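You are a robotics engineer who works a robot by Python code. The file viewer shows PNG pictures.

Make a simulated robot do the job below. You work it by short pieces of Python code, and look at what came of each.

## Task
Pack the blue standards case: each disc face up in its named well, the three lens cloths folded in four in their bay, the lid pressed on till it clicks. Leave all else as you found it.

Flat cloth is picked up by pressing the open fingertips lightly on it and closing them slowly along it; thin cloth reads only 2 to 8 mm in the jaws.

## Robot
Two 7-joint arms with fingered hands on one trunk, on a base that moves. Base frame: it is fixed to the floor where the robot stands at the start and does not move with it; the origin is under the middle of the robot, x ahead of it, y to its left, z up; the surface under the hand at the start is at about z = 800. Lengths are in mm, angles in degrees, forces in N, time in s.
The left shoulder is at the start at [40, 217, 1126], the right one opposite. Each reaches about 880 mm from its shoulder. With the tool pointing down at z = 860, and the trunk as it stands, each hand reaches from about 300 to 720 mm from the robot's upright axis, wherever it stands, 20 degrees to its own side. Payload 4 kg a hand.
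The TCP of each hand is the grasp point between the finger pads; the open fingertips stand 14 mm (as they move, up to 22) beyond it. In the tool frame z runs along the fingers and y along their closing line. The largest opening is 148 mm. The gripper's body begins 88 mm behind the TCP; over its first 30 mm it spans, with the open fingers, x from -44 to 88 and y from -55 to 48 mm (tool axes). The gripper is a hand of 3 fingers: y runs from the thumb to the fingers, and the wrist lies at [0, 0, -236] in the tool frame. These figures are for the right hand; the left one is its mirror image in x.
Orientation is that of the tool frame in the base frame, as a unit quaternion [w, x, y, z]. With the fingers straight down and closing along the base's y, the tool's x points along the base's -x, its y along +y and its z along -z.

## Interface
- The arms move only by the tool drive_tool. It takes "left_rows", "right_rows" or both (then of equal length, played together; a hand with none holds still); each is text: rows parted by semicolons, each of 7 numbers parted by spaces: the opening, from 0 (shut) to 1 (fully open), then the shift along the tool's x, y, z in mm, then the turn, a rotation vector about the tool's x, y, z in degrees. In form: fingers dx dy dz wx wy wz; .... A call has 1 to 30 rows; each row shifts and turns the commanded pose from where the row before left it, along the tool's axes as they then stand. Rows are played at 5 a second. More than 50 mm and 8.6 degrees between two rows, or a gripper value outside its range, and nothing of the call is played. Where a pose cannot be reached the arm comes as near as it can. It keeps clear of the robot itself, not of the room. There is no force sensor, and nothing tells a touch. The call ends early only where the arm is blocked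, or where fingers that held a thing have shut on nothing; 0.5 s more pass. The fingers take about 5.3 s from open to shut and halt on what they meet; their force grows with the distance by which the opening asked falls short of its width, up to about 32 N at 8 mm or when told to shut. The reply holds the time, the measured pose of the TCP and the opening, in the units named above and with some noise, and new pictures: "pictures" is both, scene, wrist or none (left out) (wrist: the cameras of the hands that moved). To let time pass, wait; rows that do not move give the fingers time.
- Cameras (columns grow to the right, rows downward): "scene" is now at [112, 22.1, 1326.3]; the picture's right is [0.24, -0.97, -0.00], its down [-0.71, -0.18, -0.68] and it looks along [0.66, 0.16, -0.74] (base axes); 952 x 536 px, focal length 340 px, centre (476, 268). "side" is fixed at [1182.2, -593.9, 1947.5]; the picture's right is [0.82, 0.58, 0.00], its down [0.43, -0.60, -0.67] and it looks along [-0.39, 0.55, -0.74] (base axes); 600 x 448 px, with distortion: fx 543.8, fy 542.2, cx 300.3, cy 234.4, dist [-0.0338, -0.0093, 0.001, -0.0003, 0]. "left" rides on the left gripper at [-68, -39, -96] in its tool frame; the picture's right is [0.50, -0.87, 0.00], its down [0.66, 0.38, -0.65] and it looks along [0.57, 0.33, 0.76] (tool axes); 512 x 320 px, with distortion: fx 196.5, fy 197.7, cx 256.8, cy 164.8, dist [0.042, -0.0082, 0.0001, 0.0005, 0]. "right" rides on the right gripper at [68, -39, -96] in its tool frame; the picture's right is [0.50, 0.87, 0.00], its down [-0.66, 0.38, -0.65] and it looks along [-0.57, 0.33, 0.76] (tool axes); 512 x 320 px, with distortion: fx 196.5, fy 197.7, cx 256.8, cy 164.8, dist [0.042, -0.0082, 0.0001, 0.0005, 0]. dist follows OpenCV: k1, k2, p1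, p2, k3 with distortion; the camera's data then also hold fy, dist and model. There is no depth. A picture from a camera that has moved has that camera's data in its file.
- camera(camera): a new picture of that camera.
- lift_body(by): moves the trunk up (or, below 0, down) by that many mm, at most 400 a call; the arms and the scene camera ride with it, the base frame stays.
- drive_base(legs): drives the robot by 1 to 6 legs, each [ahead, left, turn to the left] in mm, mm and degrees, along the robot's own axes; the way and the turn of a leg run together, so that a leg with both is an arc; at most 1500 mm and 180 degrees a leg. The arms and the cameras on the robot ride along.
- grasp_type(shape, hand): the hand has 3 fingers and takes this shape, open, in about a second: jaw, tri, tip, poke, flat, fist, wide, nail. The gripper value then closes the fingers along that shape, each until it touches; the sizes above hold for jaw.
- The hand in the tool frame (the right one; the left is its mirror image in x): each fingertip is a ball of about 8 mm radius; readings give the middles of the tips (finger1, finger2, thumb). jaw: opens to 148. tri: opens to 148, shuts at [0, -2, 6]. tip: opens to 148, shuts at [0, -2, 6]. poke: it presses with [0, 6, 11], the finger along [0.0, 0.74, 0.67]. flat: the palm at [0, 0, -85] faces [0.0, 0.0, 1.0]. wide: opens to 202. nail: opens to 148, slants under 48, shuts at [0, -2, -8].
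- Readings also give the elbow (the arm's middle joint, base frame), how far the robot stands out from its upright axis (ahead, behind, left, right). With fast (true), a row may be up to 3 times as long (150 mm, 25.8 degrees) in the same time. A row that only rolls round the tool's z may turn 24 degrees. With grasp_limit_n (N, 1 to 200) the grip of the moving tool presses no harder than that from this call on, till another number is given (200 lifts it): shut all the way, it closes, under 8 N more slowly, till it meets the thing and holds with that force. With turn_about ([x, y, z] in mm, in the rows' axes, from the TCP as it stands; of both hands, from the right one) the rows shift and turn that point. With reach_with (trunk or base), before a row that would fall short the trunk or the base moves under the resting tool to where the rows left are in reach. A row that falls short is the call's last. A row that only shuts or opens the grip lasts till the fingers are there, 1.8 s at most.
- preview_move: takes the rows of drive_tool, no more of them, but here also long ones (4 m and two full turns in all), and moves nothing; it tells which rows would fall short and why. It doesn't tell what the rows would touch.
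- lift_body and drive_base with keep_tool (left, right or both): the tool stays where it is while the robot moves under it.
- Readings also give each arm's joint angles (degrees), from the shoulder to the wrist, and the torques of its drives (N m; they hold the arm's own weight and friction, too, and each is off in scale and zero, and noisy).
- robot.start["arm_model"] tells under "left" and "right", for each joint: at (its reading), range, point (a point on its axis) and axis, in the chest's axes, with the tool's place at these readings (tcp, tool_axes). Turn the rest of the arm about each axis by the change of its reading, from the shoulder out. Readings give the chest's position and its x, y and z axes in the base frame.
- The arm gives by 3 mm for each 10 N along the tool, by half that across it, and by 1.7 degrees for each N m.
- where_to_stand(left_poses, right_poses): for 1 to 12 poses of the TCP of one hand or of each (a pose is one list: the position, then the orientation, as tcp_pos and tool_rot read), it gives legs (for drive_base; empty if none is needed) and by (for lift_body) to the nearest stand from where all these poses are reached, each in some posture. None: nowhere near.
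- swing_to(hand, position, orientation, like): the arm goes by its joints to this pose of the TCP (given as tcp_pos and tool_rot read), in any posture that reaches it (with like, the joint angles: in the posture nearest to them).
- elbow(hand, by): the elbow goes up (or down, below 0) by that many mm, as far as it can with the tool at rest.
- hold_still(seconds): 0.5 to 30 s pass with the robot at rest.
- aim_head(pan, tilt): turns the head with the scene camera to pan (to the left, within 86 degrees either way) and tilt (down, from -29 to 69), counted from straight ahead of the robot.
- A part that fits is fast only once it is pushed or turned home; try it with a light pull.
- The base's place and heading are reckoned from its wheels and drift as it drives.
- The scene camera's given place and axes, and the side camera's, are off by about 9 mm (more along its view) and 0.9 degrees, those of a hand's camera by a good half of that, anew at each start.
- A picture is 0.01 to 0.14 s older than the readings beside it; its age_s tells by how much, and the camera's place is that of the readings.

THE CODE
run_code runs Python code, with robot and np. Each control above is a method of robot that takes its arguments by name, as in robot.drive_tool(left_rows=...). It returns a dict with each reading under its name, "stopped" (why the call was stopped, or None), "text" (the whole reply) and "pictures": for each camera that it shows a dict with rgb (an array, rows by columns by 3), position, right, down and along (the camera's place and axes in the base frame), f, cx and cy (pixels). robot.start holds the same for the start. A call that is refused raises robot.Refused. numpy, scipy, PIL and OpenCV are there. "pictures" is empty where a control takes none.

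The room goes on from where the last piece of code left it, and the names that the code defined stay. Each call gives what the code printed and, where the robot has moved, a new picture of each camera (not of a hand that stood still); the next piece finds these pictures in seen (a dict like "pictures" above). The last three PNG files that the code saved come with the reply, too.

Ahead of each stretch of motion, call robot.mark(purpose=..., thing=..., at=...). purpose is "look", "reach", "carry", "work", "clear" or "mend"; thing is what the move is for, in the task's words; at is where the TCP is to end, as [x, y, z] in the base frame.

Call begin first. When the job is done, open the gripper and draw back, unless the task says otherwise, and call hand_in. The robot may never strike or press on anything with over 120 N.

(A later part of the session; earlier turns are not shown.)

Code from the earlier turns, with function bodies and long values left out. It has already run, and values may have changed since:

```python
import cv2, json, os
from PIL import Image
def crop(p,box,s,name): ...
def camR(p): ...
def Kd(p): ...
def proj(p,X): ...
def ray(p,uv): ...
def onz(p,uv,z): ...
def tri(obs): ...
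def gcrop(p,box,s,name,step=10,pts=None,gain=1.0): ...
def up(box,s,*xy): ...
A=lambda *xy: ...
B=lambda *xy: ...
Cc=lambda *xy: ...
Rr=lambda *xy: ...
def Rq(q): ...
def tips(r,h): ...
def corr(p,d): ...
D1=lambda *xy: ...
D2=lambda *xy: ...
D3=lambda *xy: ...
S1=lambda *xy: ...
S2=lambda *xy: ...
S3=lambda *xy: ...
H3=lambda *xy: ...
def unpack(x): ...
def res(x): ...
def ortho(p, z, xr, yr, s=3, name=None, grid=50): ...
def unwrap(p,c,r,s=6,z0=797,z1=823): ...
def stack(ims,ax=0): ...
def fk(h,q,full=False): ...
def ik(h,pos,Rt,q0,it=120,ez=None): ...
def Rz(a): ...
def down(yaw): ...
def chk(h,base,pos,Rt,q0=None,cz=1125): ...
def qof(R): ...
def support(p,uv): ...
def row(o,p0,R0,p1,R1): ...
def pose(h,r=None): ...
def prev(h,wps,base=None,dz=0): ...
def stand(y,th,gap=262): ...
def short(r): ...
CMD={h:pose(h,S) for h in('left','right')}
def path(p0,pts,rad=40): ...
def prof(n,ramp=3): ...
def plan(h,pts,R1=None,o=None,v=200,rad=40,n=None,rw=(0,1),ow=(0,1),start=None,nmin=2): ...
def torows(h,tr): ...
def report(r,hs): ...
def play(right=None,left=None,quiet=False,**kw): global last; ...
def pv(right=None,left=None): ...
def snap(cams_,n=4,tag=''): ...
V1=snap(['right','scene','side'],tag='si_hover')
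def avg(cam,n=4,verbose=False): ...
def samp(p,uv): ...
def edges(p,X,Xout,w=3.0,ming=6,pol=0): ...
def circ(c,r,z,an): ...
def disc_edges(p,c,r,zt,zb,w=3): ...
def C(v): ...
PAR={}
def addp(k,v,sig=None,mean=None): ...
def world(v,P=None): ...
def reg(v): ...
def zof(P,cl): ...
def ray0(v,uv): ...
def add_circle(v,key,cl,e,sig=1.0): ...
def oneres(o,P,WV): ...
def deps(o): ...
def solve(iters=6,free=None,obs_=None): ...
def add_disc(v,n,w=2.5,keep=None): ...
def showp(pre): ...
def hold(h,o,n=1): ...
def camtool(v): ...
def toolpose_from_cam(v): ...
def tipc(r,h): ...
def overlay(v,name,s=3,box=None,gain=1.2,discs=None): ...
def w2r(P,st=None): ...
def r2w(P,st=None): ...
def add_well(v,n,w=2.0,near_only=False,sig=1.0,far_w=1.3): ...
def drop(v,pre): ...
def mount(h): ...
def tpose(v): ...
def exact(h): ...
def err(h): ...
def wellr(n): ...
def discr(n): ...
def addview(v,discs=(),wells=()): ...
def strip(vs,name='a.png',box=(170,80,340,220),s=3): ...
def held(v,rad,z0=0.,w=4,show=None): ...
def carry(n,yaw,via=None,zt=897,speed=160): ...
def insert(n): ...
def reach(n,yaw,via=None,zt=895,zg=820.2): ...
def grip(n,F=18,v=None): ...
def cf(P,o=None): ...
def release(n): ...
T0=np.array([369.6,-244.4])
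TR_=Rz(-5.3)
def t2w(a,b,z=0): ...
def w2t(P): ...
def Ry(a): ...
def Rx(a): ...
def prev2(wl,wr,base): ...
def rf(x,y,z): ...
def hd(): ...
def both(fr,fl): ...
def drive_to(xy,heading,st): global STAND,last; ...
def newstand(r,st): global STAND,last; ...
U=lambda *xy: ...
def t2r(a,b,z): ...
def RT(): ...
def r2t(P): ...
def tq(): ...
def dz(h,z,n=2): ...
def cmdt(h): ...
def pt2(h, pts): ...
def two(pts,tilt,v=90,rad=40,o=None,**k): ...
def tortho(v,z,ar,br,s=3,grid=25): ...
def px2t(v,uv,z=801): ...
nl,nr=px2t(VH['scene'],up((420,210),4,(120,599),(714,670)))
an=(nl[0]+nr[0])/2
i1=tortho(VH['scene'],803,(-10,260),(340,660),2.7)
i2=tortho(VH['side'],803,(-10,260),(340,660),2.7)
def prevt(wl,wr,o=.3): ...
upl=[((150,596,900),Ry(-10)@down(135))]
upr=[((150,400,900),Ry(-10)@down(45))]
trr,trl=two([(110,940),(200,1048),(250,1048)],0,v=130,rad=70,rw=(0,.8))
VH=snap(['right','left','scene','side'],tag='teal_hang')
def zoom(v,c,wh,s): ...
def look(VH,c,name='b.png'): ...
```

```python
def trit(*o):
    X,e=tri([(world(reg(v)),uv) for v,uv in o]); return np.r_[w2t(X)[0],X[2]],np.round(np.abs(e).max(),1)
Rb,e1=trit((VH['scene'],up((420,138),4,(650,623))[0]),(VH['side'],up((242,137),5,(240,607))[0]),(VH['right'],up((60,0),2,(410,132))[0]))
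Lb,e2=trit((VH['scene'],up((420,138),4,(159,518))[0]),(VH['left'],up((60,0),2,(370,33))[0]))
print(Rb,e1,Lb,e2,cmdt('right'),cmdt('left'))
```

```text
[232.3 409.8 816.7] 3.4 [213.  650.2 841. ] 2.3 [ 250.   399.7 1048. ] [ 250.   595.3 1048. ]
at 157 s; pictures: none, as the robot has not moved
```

```python
def two2(pr,pl,Rr=None,Rl=None,v=90,rad=40,o=None,**k):
    return both(lambda n:plan('right',[t2r(*p) for p in pr],None if Rr is None else RT()@Rr,v=v,rad=rad,n=n,o=o,**k),lambda n:plan('left',[t2r(*p) for p in pl],None if Rl is None else RT()@Rl,v=v,rad=rad,n=n,o=o,**k))
robot.mark(purpose='work',thing='teal lens cloth',at=list(np.round(t2r(190,380,822),1)))
pr=[(225,385,1028),(175,380,1012),(85,380,905)]; pl=[(a,b+197,z-17) for a,b,z in pr]
trr,trl=two2(pr,pl,v=90,rad=30)
print(len(trr),pv(trr,trl)); play(trr,trl)
VH=snap(['right','left','scene','side'],tag='teal_half')
def top(VH,ar,br,z=802,s=2.7,name='b.png',cs=('scene','side')):
    Image.fromarray(stack([tortho(VH[c],z,ar,br,s) for c in cs],1)).save(name)
top(VH,(-10,290),(330,650))
strip([VH['left'],VH['right']],'a.png',box=(60,0,460,300),s=2)
```

```text
16 every row is in reach
right t 160.7 tcp [486.4 129.1 904.2] err [ 0.   0.4 -0.8] [-0.1 -0.4 -0.1] w 2.8 tips [[4.5, 8.2, 6.1], [-7.3, 2.8, -1.4], [-0.1, -5.2, 5.7]] q [102, 31, -103, 116, -113, 95, 100]
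left t 160.7 tcp [504.  325.4 888.4] err [-0.3  0.5  0.4] [ 0.  -0.   0.2] w 3.6 tips [[-6.5, 9.1, 6.3], [9.1, 5.8, -0.7], [-0.2, -4.6, 5.1]] q [99, 27, -102, 114, -114, 95, 102]
["left joints allow a turn about the tool's z of: [270.0, -100.0]", "right joints allow a turn about the tool's z of: [110.0, -270.0]"]
at 161 s; pictures: scene, right, left, side, b.png, a.png
```

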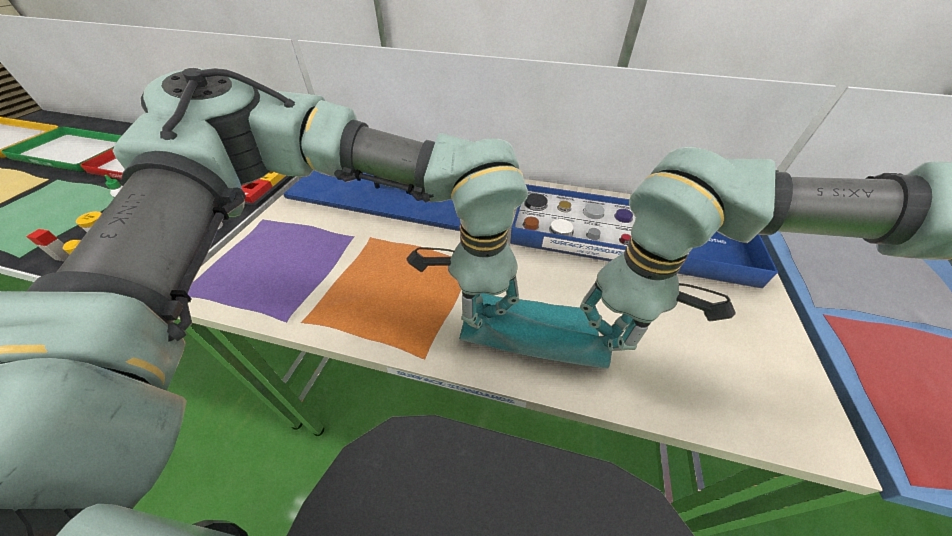

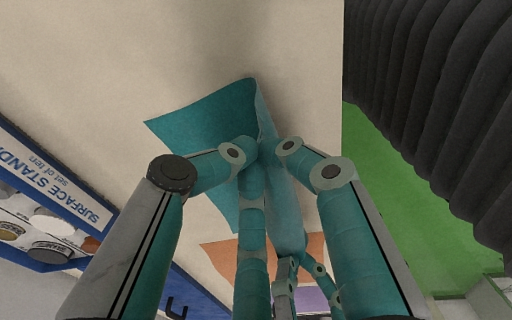

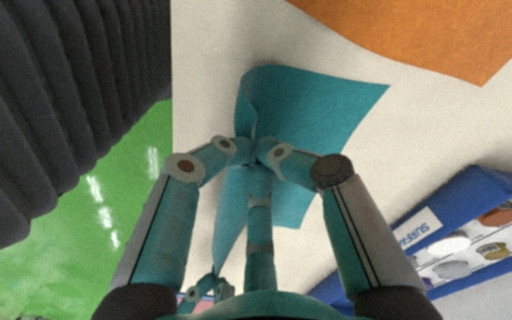

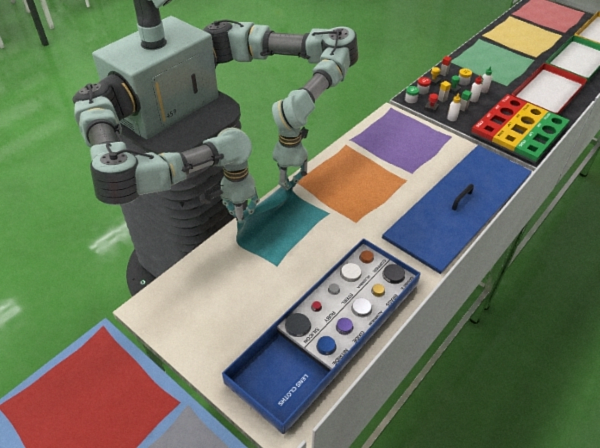

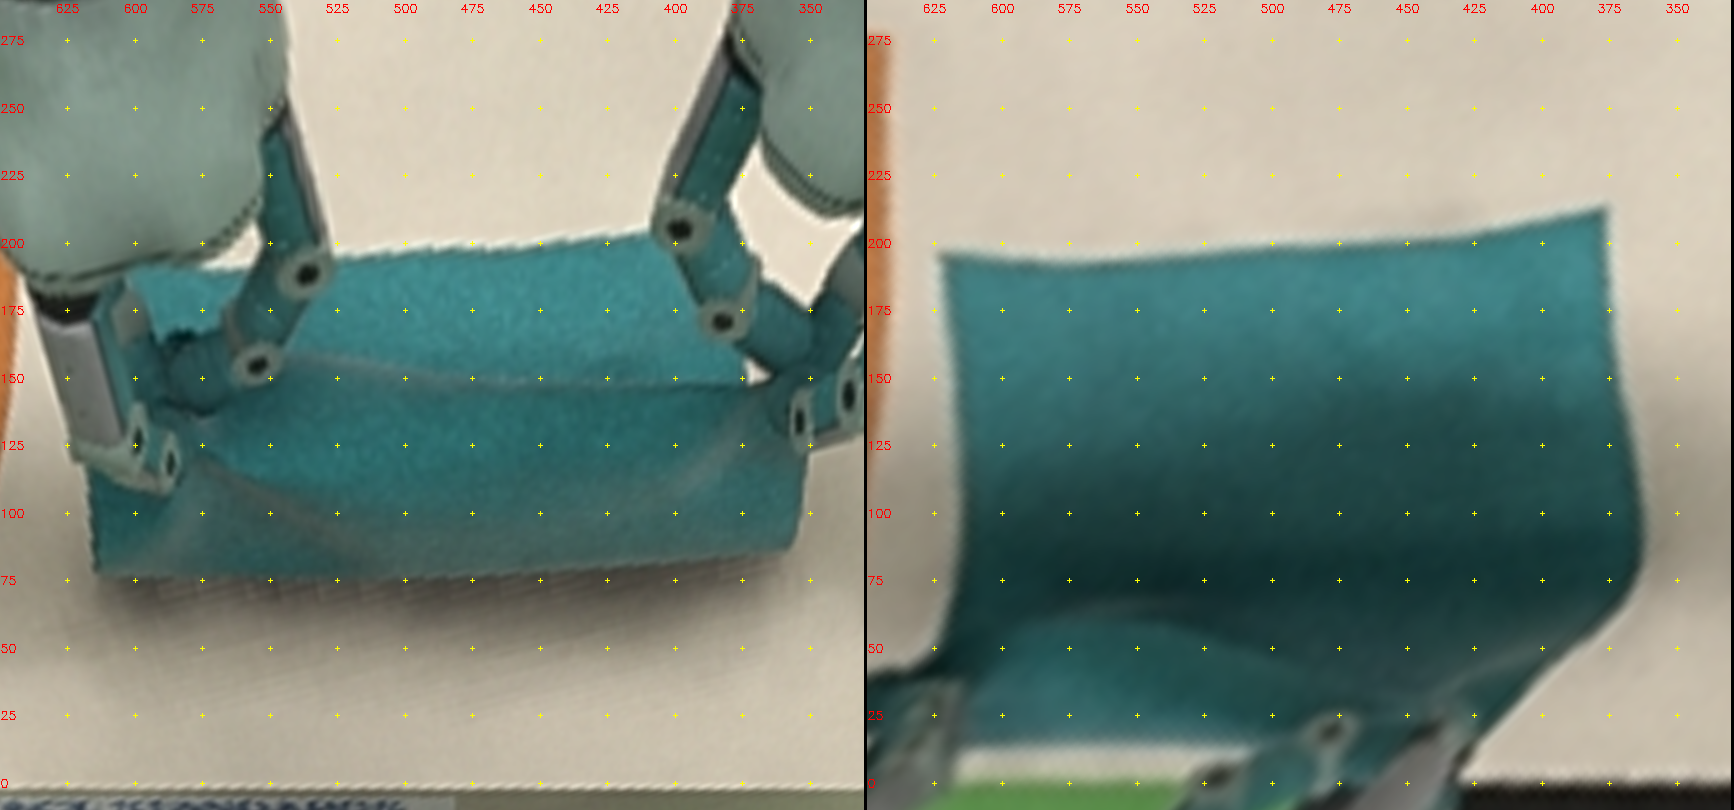

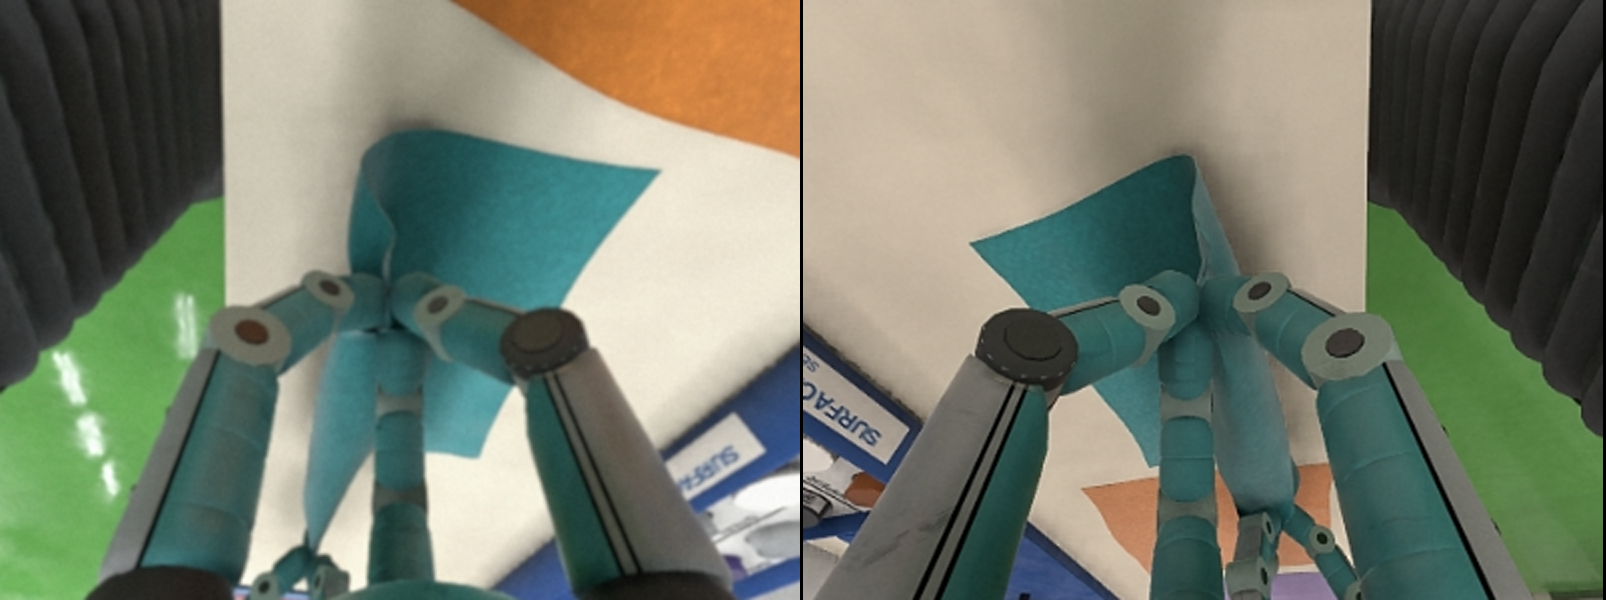

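```python
trr,trl=two2([(150,385,888),(185,388,824)],[(128,583,873),(155,586,824)],v=70,rad=45)
print(len(trr),pv(trr,trl)); play(trr,trl)
VH=snap(['right','left','scene','side'],tag='teal_lay2')
top(VH,(-10,290),(330,650))
strip([VH['left'],VH['right']],'a.png',box=(60,0,460,300),s=2)
```

```text
13 every row is in reach
right t 163.7 tcp [586.8 128.5 824.2] err [0.1 0.9 0.2] [-0.1 -0.  -0. ] w 2.8 tips [[4.5, 8.2, 6.1], [-7.3, 2.8, -1.4], [-0.1, -5.2, 5.7]] q [93, 23, -106, 89, -114, 89, 84]
left t 163.7 tcp [574.7 327.8 823.7] err [-0.1  0.3 -0.3] [ 0.  -0.   0.2] w 3.6 tips [[-6.5, 9.1, 6.3], [9.1, 5.8, -0.7], [-0.2, -4.6, 5.1]] q [92, 24, -106, 96, -116, 89, 91]
["left joints allow a turn about the tool's z of: [260.0, -110.0]", "right joints allow a turn about the tool's z of: [110.0, -260.0]"]
at 164 s; pictures: scene, right, left, side, b.png, a.png
```

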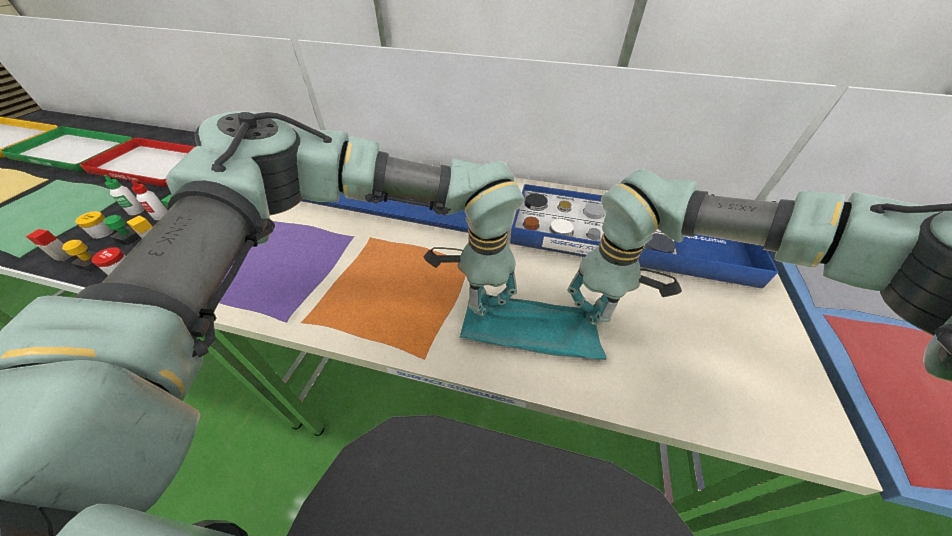

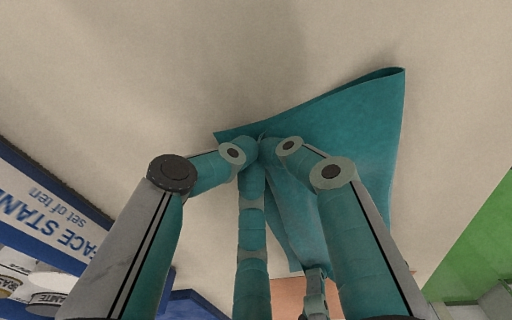

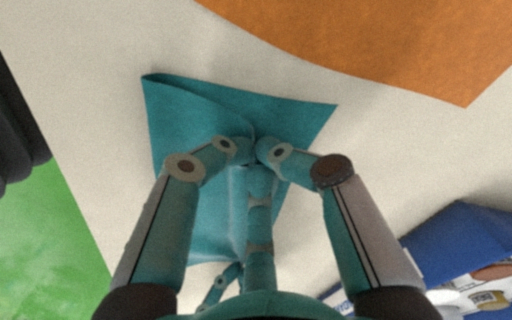

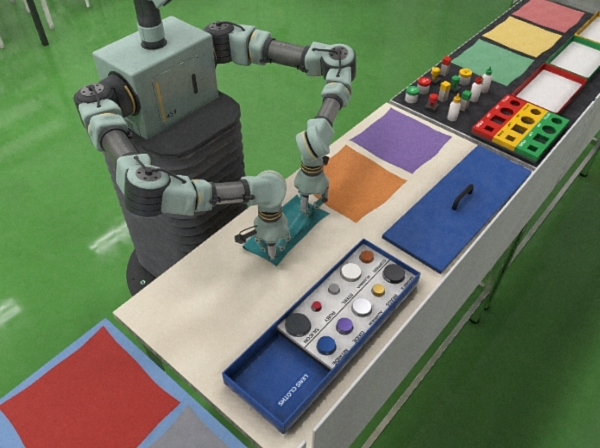

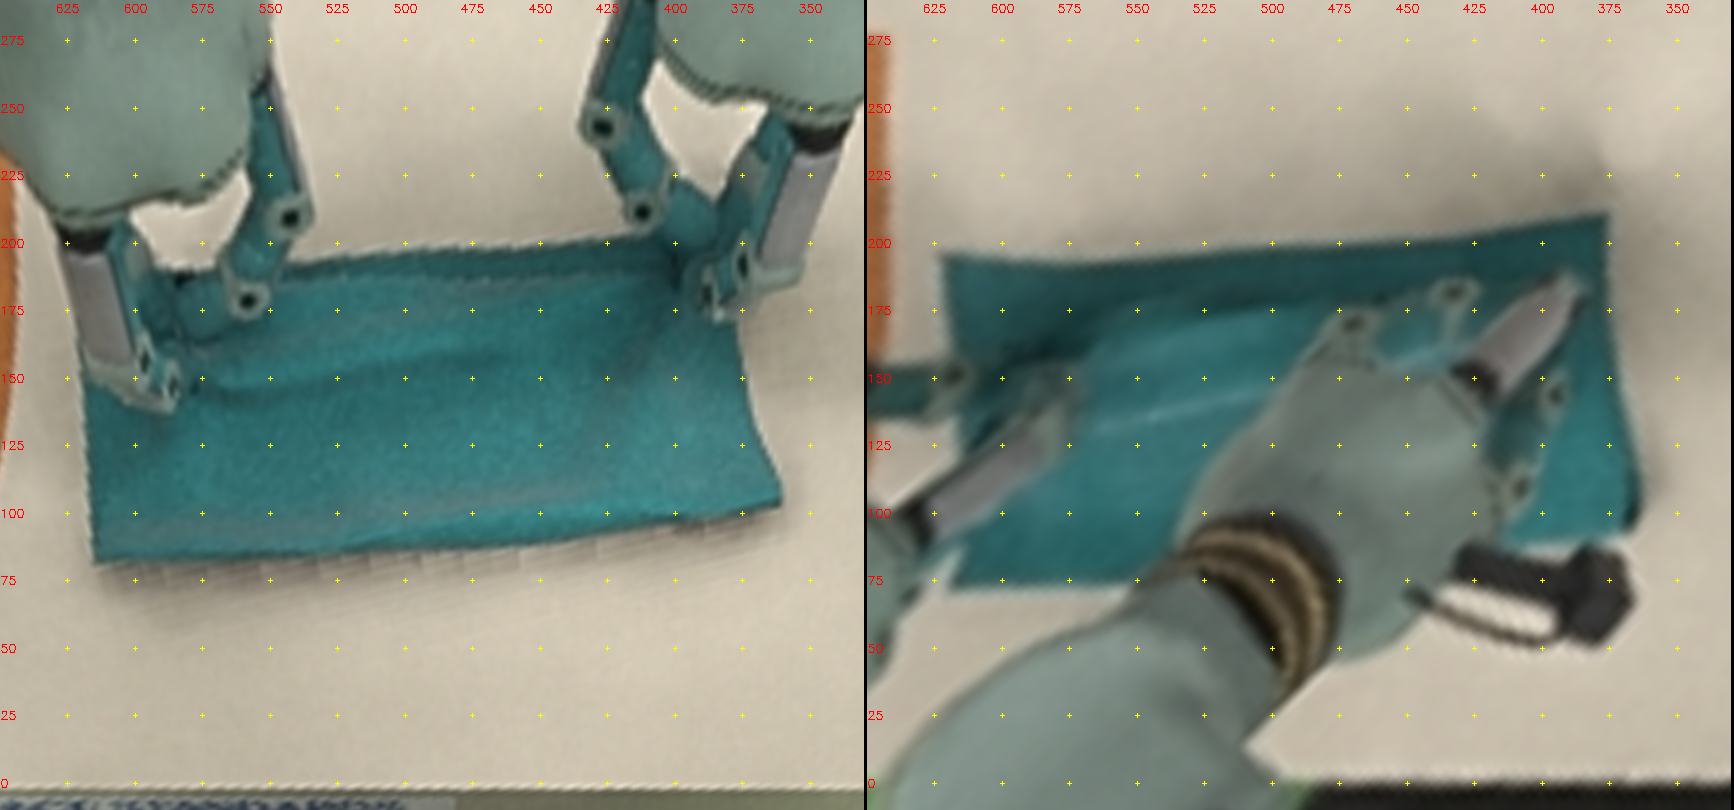

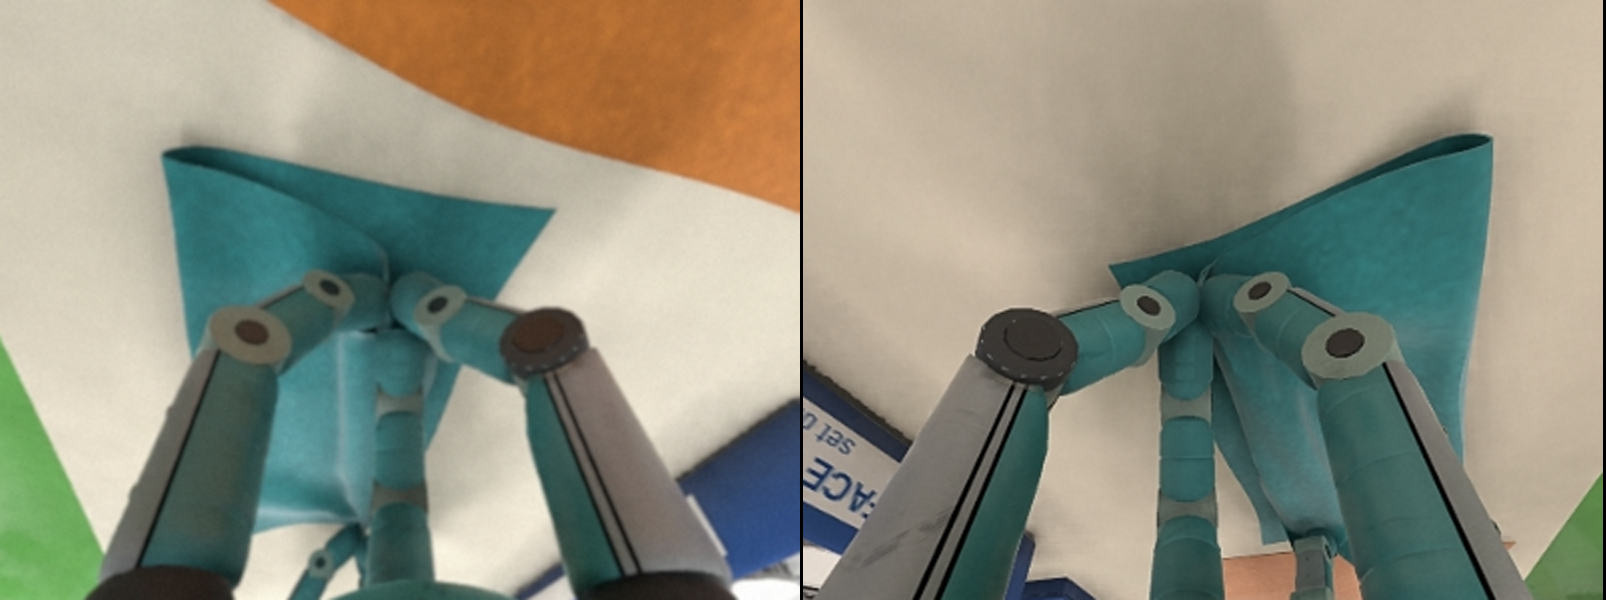

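```python
robot.mark(purpose='clear',thing='teal lens cloth',at=list(np.round(t2r(185,388,890),1)))
play(hold('right',50/148,1),hold('left',50/148,1))
VH=snap(['right','left'],tag='teal_open')
strip([VH['left'],VH['right']],'a.png',box=(60,0,460,300),s=2)
trr,trl=two2([(185,388,885)],[(155,586,885)],v=100)
play(trr,trl)
VH=snap(['right','left','scene','side'],tag='teal_strip')
top(VH,(-10,290),(330,650))
strip([VH['left'],VH['right']],'c.png',box=(60,0,460,300),s=2)
```

```text
right t 164.7 tcp [586.9 127.9 823.7] err [ 0.2  0.3 -0.3] [-0.2 -0.2 -0. ] w 51.0 tips [[29.4, 17.0, 6.4], [-29.0, 16.3, 6.1], [-0.3, -32.8, 6.6]] q [93, 23, -107, 89, -114, 89, 84]
left t 164.7 tcp [574.5 328.2 823.6] err [-0.3  0.7 -0.4] [ 0.  -0.   0.2] w 51.0 tips [[-28.9, 16.3, 5.8], [29.7, 17.1, 6.6], [-0.5, -33.5, 6.0]] q [92, 24, -106, 96, -116, 89, 91]
["left joints allow a turn about the tool's z of: [260.0, -110.0]", "right joints allow a turn about the tool's z of: [110.0, -260.0]"]
right t 166.3 tcp [586.6 127.5 884.8] err [-0.1 -0.1 -0.2] [-0.2 -0.2 -0. ] w 50.1 tips [[29.2, 15.5, 5.4], [-29.0, 16.3, 6.1], [-0.3, -32.8, 6.6]] q [99, 24, -105, 91, -110, 94, 82]
left t 166.3 tcp [574.5 327.9 884.6] err [-0.3  0.4 -0.4] [ 0.  -0.   0.2] w 50.4 tips [[-28.9, 16.3, 5.8], [29.7, 17.1, 6.6], [-0.5, -33.5, 6.0]] q [99, 25, -104, 98, -112, 94, 88]
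["left joints allow a turn about the tool's z of: [260.0, -110.0]", "right joints allow a turn about the tool's z of: [120.0, -250.0]"]
at 166 s; pictures: scene, right, left, side, a.png, b.png, c.png
```

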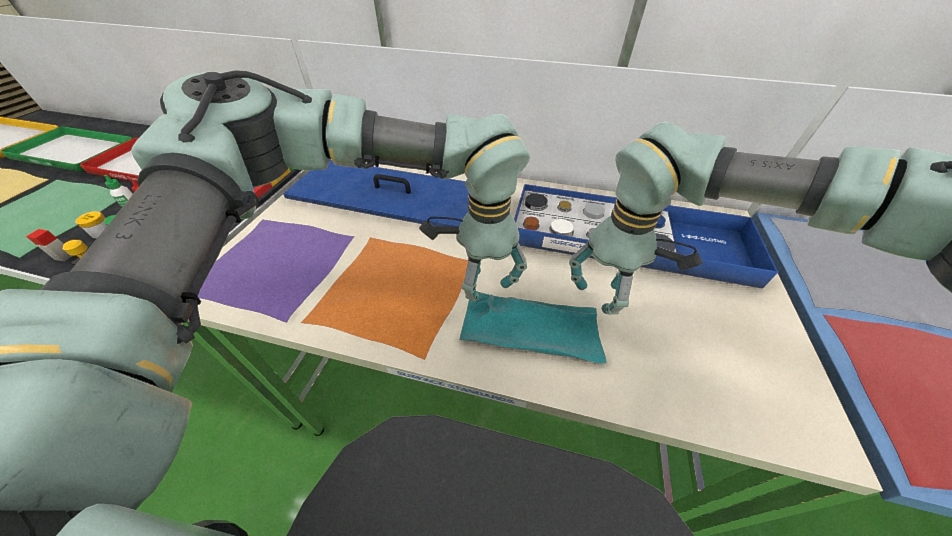

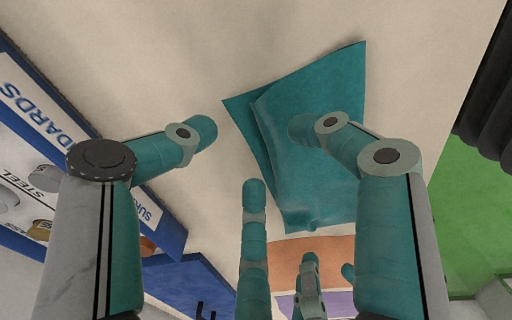

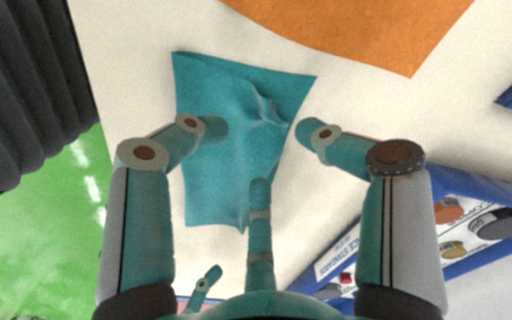

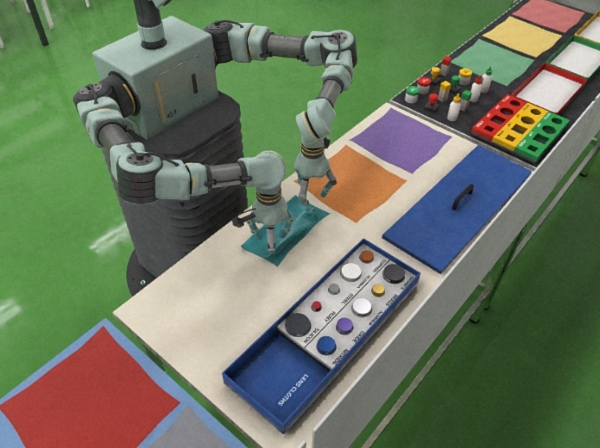

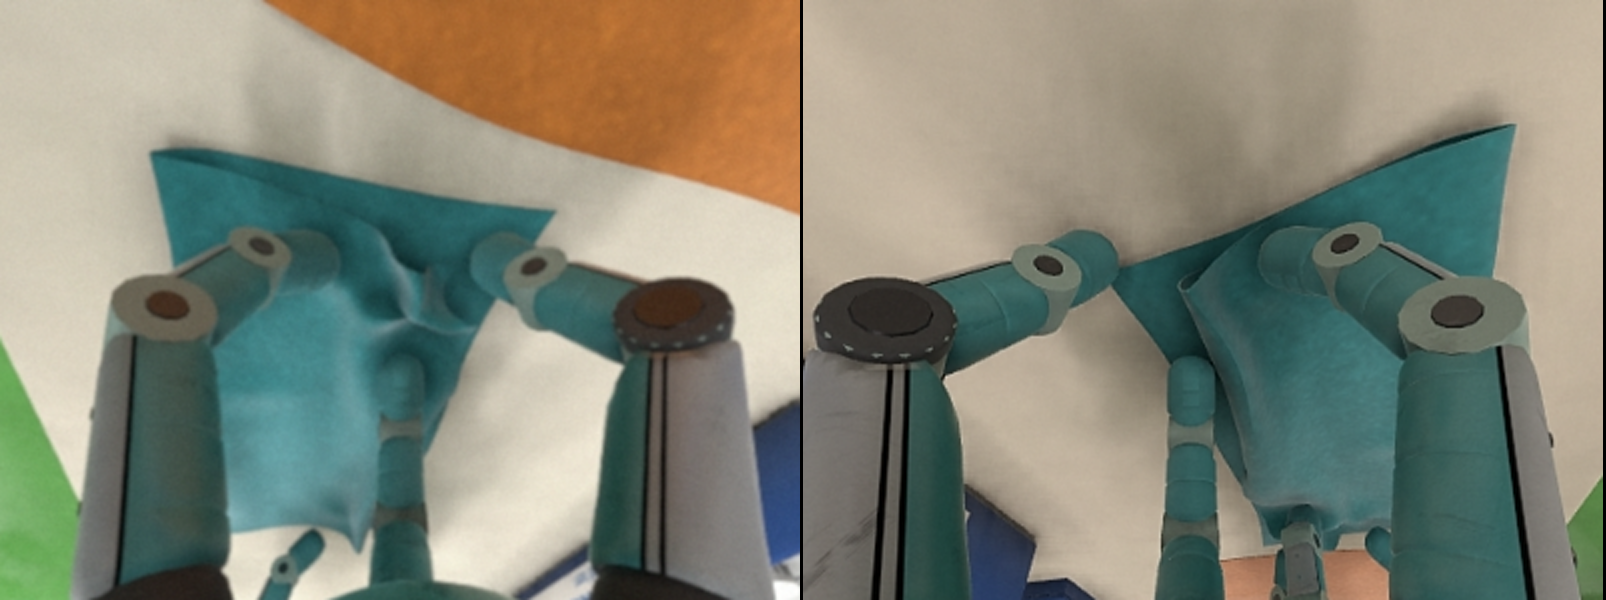

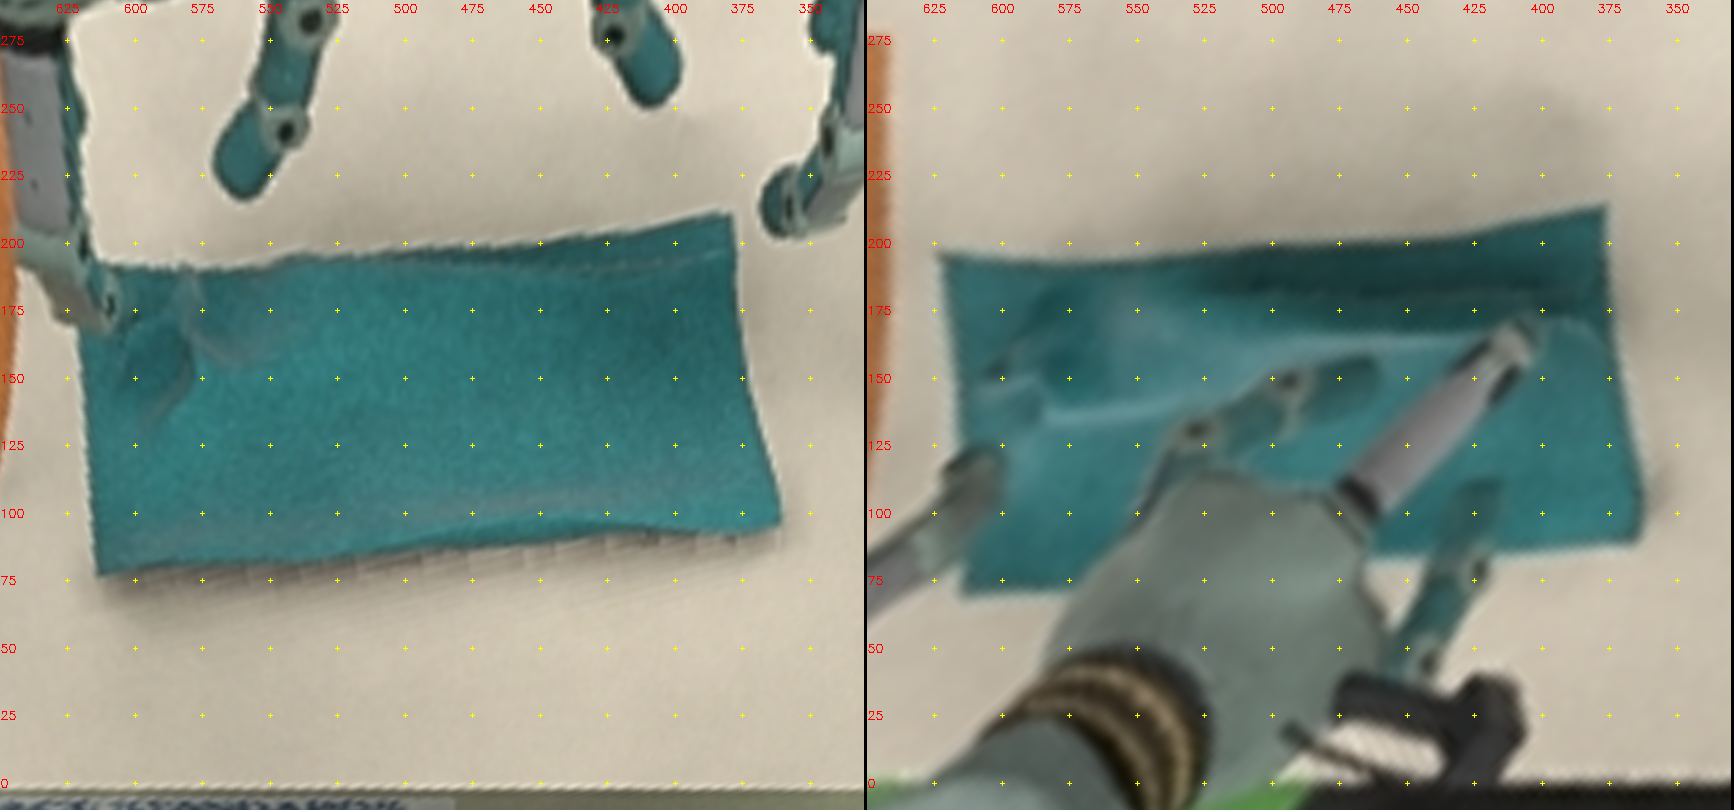

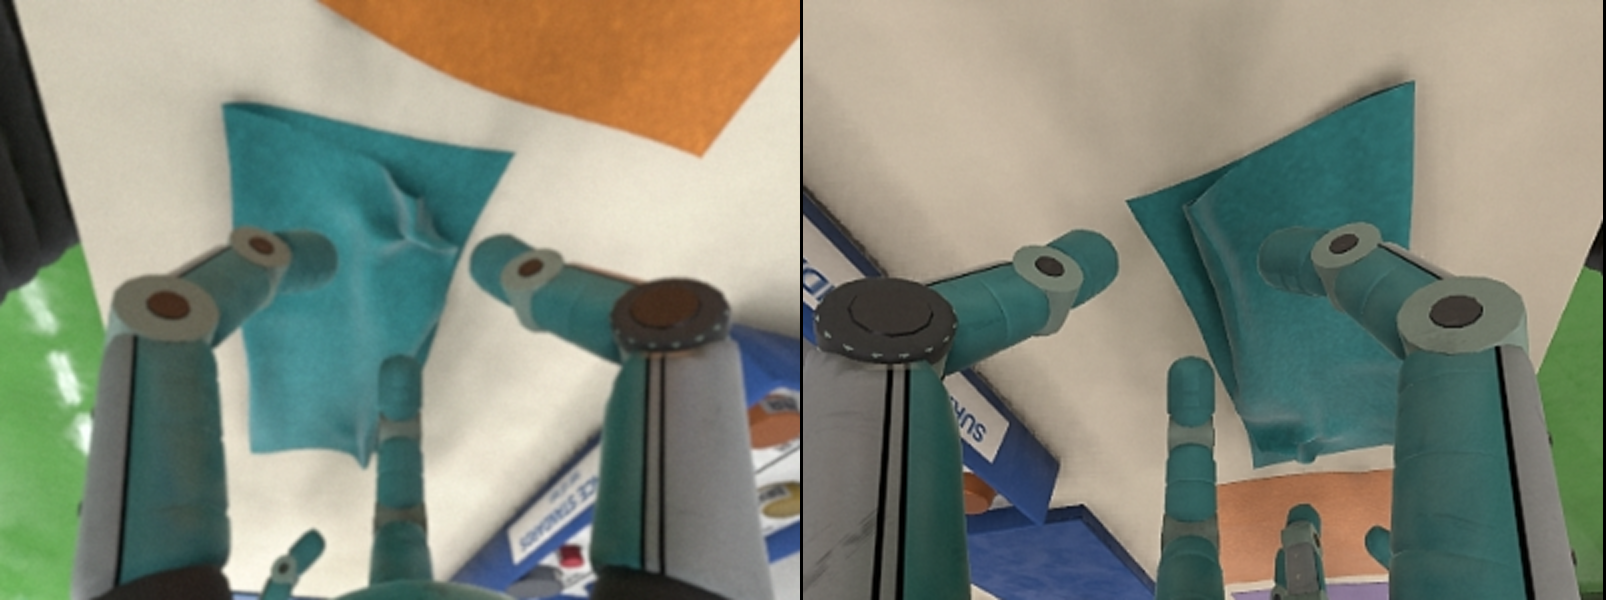

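```python
print('left feet',px2t(VH['scene'],[(320,434),(297,428)],0))
print('base radius?',[support(world(V1['side']),uv) for uv in [(58,320)]])
vs=VH
def Tl(dirn,deg): # lean the hand's body toward direction dirn (deg, table frame)
    return Rz(dirn)@Ry(deg)@Rz(-dirn)
for d,t in[(100,4),(92,4),(86,5),(80,5)]:
    m=np.array([142,493.5]); u=np.array([np.cos(np.radians(4)),np.sin(np.radians(4))])
    F=m+u*d/2; N=m-u*d/2
    for nm,(wl,wr) in {'Lfar':([((*(m+u*60+[0,60]),880),Tl(4,t)@down(94)),((*F,860),Tl(4,t)@down(94)),((*F,816),Tl(4,t)@down(94))],[((*(m-u*60-[0,60]),880),Tl(184,t)@down(34)),((*N,860),Tl(184,t)@down(34)),((*N,816),Tl(184,t)@down(34))]),
                       'Rfar':([((*(m-u*60+[0,60]),880),Tl(184,t)@down(154)),((*N,860),Tl(184,t)@down(154)),((*N,816),Tl(184,t)@down(154))],[((*(m+u*60-[0,60]),880),Tl(4,t)@down(94)),((*F,860),Tl(4,t)@down(94)),((*F,816),Tl(4,t)@down(94))])}.items():
        print(d,t,nm,prevt(wl,wr,0.0))
```

```text
left feet [[  31.8 1156.5]
 [  29.  1250.4]]
base radius? [(-106, 251, 'z~', 363)]
100 4 Lfar ['every row is in reach']
100 4 Rfar ['every row is in reach']
92 4 Lfar ['every row is in reach']
92 4 Rfar ['every row is in reach']
86 5 Lfar ['every row is in reach']
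86 5 Rfar ['every row is in reach']
80 5 Lfar ['every row is in reach']
80 5 Rfar ['every row is in reach']
at 166 s; pictures: scene, side
```

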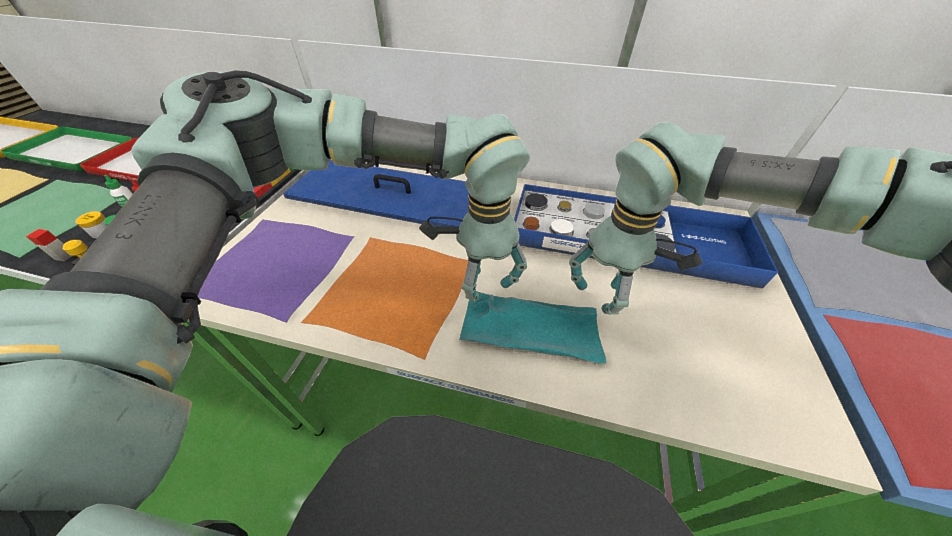

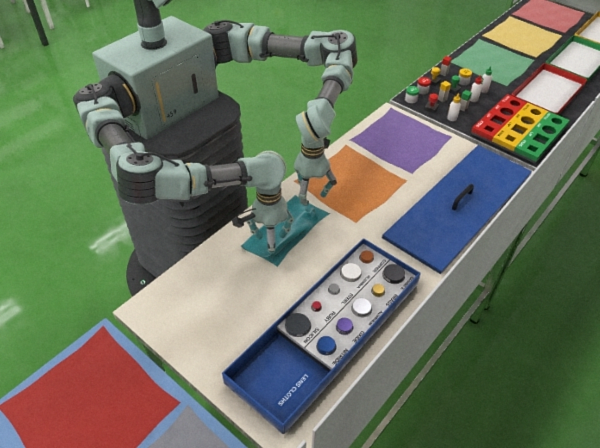

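```python
def pair(c,ang,d,lean,yl,yr,out=4.5):
    """poses of left and right for a pair whose left hand lies in direction ang from centre c; lean toward robot"""
    u=np.array([np.cos(np.radians(ang)),np.sin(np.radians(ang)),0]); c=np.array(c,float); L=Ry(-lean)
    return (c+u*d/2,L@Tl(ang,out)@down(ang+yl)),(c-u*d/2,L@Tl(ang+180,out)@down(ang+yr))
def prevpair(seq,base,d=92,yl=90,yr=30):
    wl=[];wr=[]
    for c,ang,lean in seq:
        (pl,Rl),(pr,Rr)=pair(c,ang,d,lean,yl,yr); wl.append((t2w(*pl),TR_@Rl)); wr.append((t2w(*pr),TR_@Rr))
    return [l[:200] for l in prev2(wl,wr,base)]
print('bay',cf(np.array([PAR['p_case_nr'],PAR['p_case_fr']])),w2t(PAR['w_si']),w2t(PAR['w_blue']))
for a0,b0,th in[(-252,200,-6),(-250,170,-3)]:
    base=np.r_[t2w(a0,b0)[:2],-5.3+th]
    for l0,l1 in[(30,10),(35,15),(40,20)]:
        print(a0,b0,th,l0,l1,prevpair([((a0+520,b0,985),45,0),((a0+540,b0,985),90,0),((512,137,980),90,l0),((505,137,925),90,l0),((408,137,845),90,l1)],base))
```

```text
bay [[-125.  -485.4]
 [  55.3 -484.5]] [[388.5 258.4]] [[474.1 258.5]]
-252 200 -6 30 10 ['every row is in reach']
-252 200 -6 35 15 ['every row is in reach']
-252 200 -6 40 20 ['every row is in reach']
-250 170 -3 30 10 ['every row is in reach']
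-250 170 -3 35 15 ['every row is in reach']
-250 170 -3 40 20 ['every row is in reach']
at 166 s; pictures: scene, side
```

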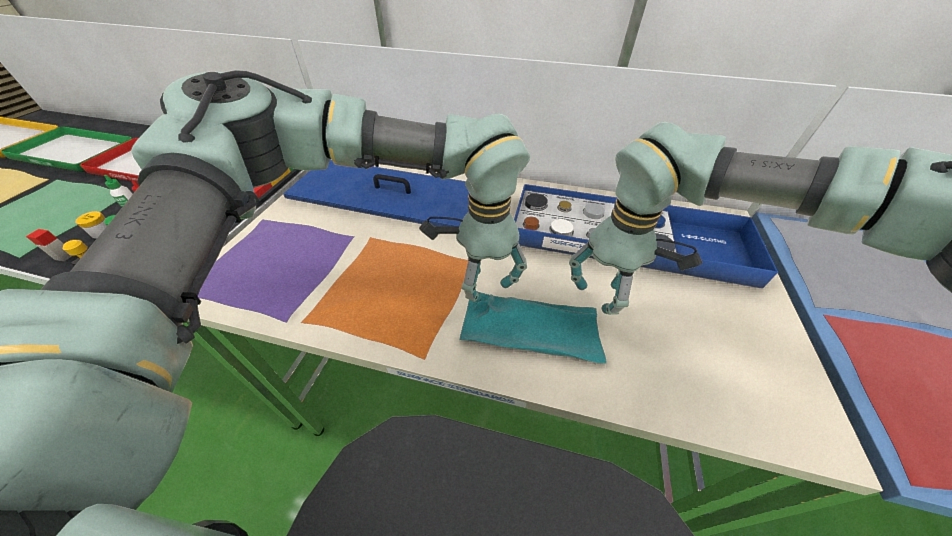

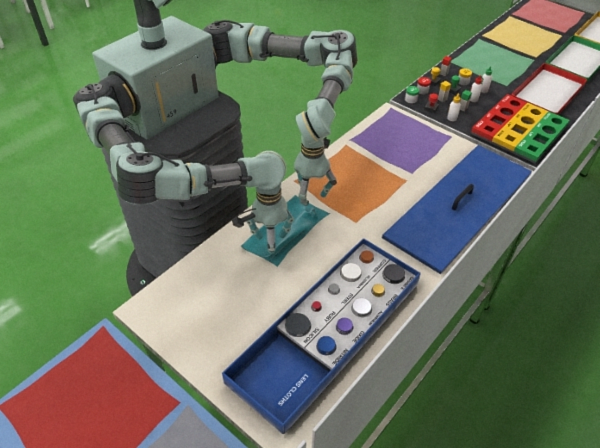

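```python
mid=np.array([142.,493.8]); ang=5.5
def P2(c,ang,d,lean=0,yl=90,yr=30,out=4.5):
    (pl,Rl),(pr,Rr)=pair(c,ang,d,lean,yl,yr,out); return pl,Rl,pr,Rr
pl,Rl,pr,Rr=P2((*mid,813.8),ang,117)
plh,_,prh,_=P2((*mid,850),ang,122)
robot.mark(purpose='reach',thing='teal lens cloth',at=list(np.round(t2r(*pr),1)))
trr,trl=two2([(78,415,880),prh,pr+[0,0,9]],[(213,570,880),plh,pl+[0,0,9]],Rr,Rl,v=110,rad=30,rw=(0,.5))
print(len(trr),pv(trr,trl))
print('min dist',min(np.linalg.norm(a[1]-b[1]) for a,b in zip(trr,trl)))
play(trr,trl)
trr,trl=two2([pr],[pl],v=25); play(trr,trl); tq()
VH=snap(['right','left','scene','side'],tag='teal_mid')
strip([VH['left'],VH['right']],'a.png',box=(60,0,460,300),s=2)
look(VH,(142,494,830))
```

```text
13 every row is in reach
min dist 117.00000000000007
right t 169.4 tcp [495.  236.6 822.7] err [ 0.  -0.  -0.1] [ 0.1 -0.1  0.1] w 50.1 tips [[29.2, 15.5, 5.4], [-29.0, 16.3, 6.1], [-0.3, -32.8, 6.6]] q [91, 14, -104, 109, -126, 91, 124]
left t 169.4 tcp [611.3 237.4 822.9] err [-0.7  0.2  0.1] [ 0.3  0.1 -0.1] w 50.4 tips [[-28.9, 16.3, 5.8], [29.7, 17.1, 6.6], [-0.5, -33.5, 6.0]] q [92, 6, -108, 69, -105, 91, 39]
["left joints allow a turn about the tool's z of: [210.0, -140.0]", "right joints allow a turn about the tool's z of: [80.0, -300.0]"]
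right t 170.2 tcp [494.1 237.6 817.3] err [-0.9  1.   3.5] [ 0. -0.  0.] w 50.4 tips [[26.9, 16.2, 4.5], [-29.0, 16.3, 6.1], [-0.3, -32.8, 6.6]] q [90, 14, -104, 109, -126, 91, 124]
left t 170.2 tcp [612.1 237.9 816.9] err [0.1 0.7 3.1] [ 0.3 -0.2  0.1] w 50.7 tips [[-28.9, 16.3, 5.8], [29.7, 17.1, 6.6], [0.5, -33.2, 5.4]] q [91, 6, -108, 69, -105, 91, 39]
["left joints allow a turn about the tool's z of: [210.0, -140.0]", "right joints allow a turn about the tool's z of: [80.0, -310.0]"]
right torques [14.8, -0.98, 4.32, -2.5, -0.63, -0.31, 0.18]
left torques [17.12, -1.38, 3.84, -1.14, 0.25, -0.13, -0.01]
scene box (408, 214) s 4
side box (210, 141) s 5
at 170 s; pictures: scene, right, left, side, a.png, b.png
```

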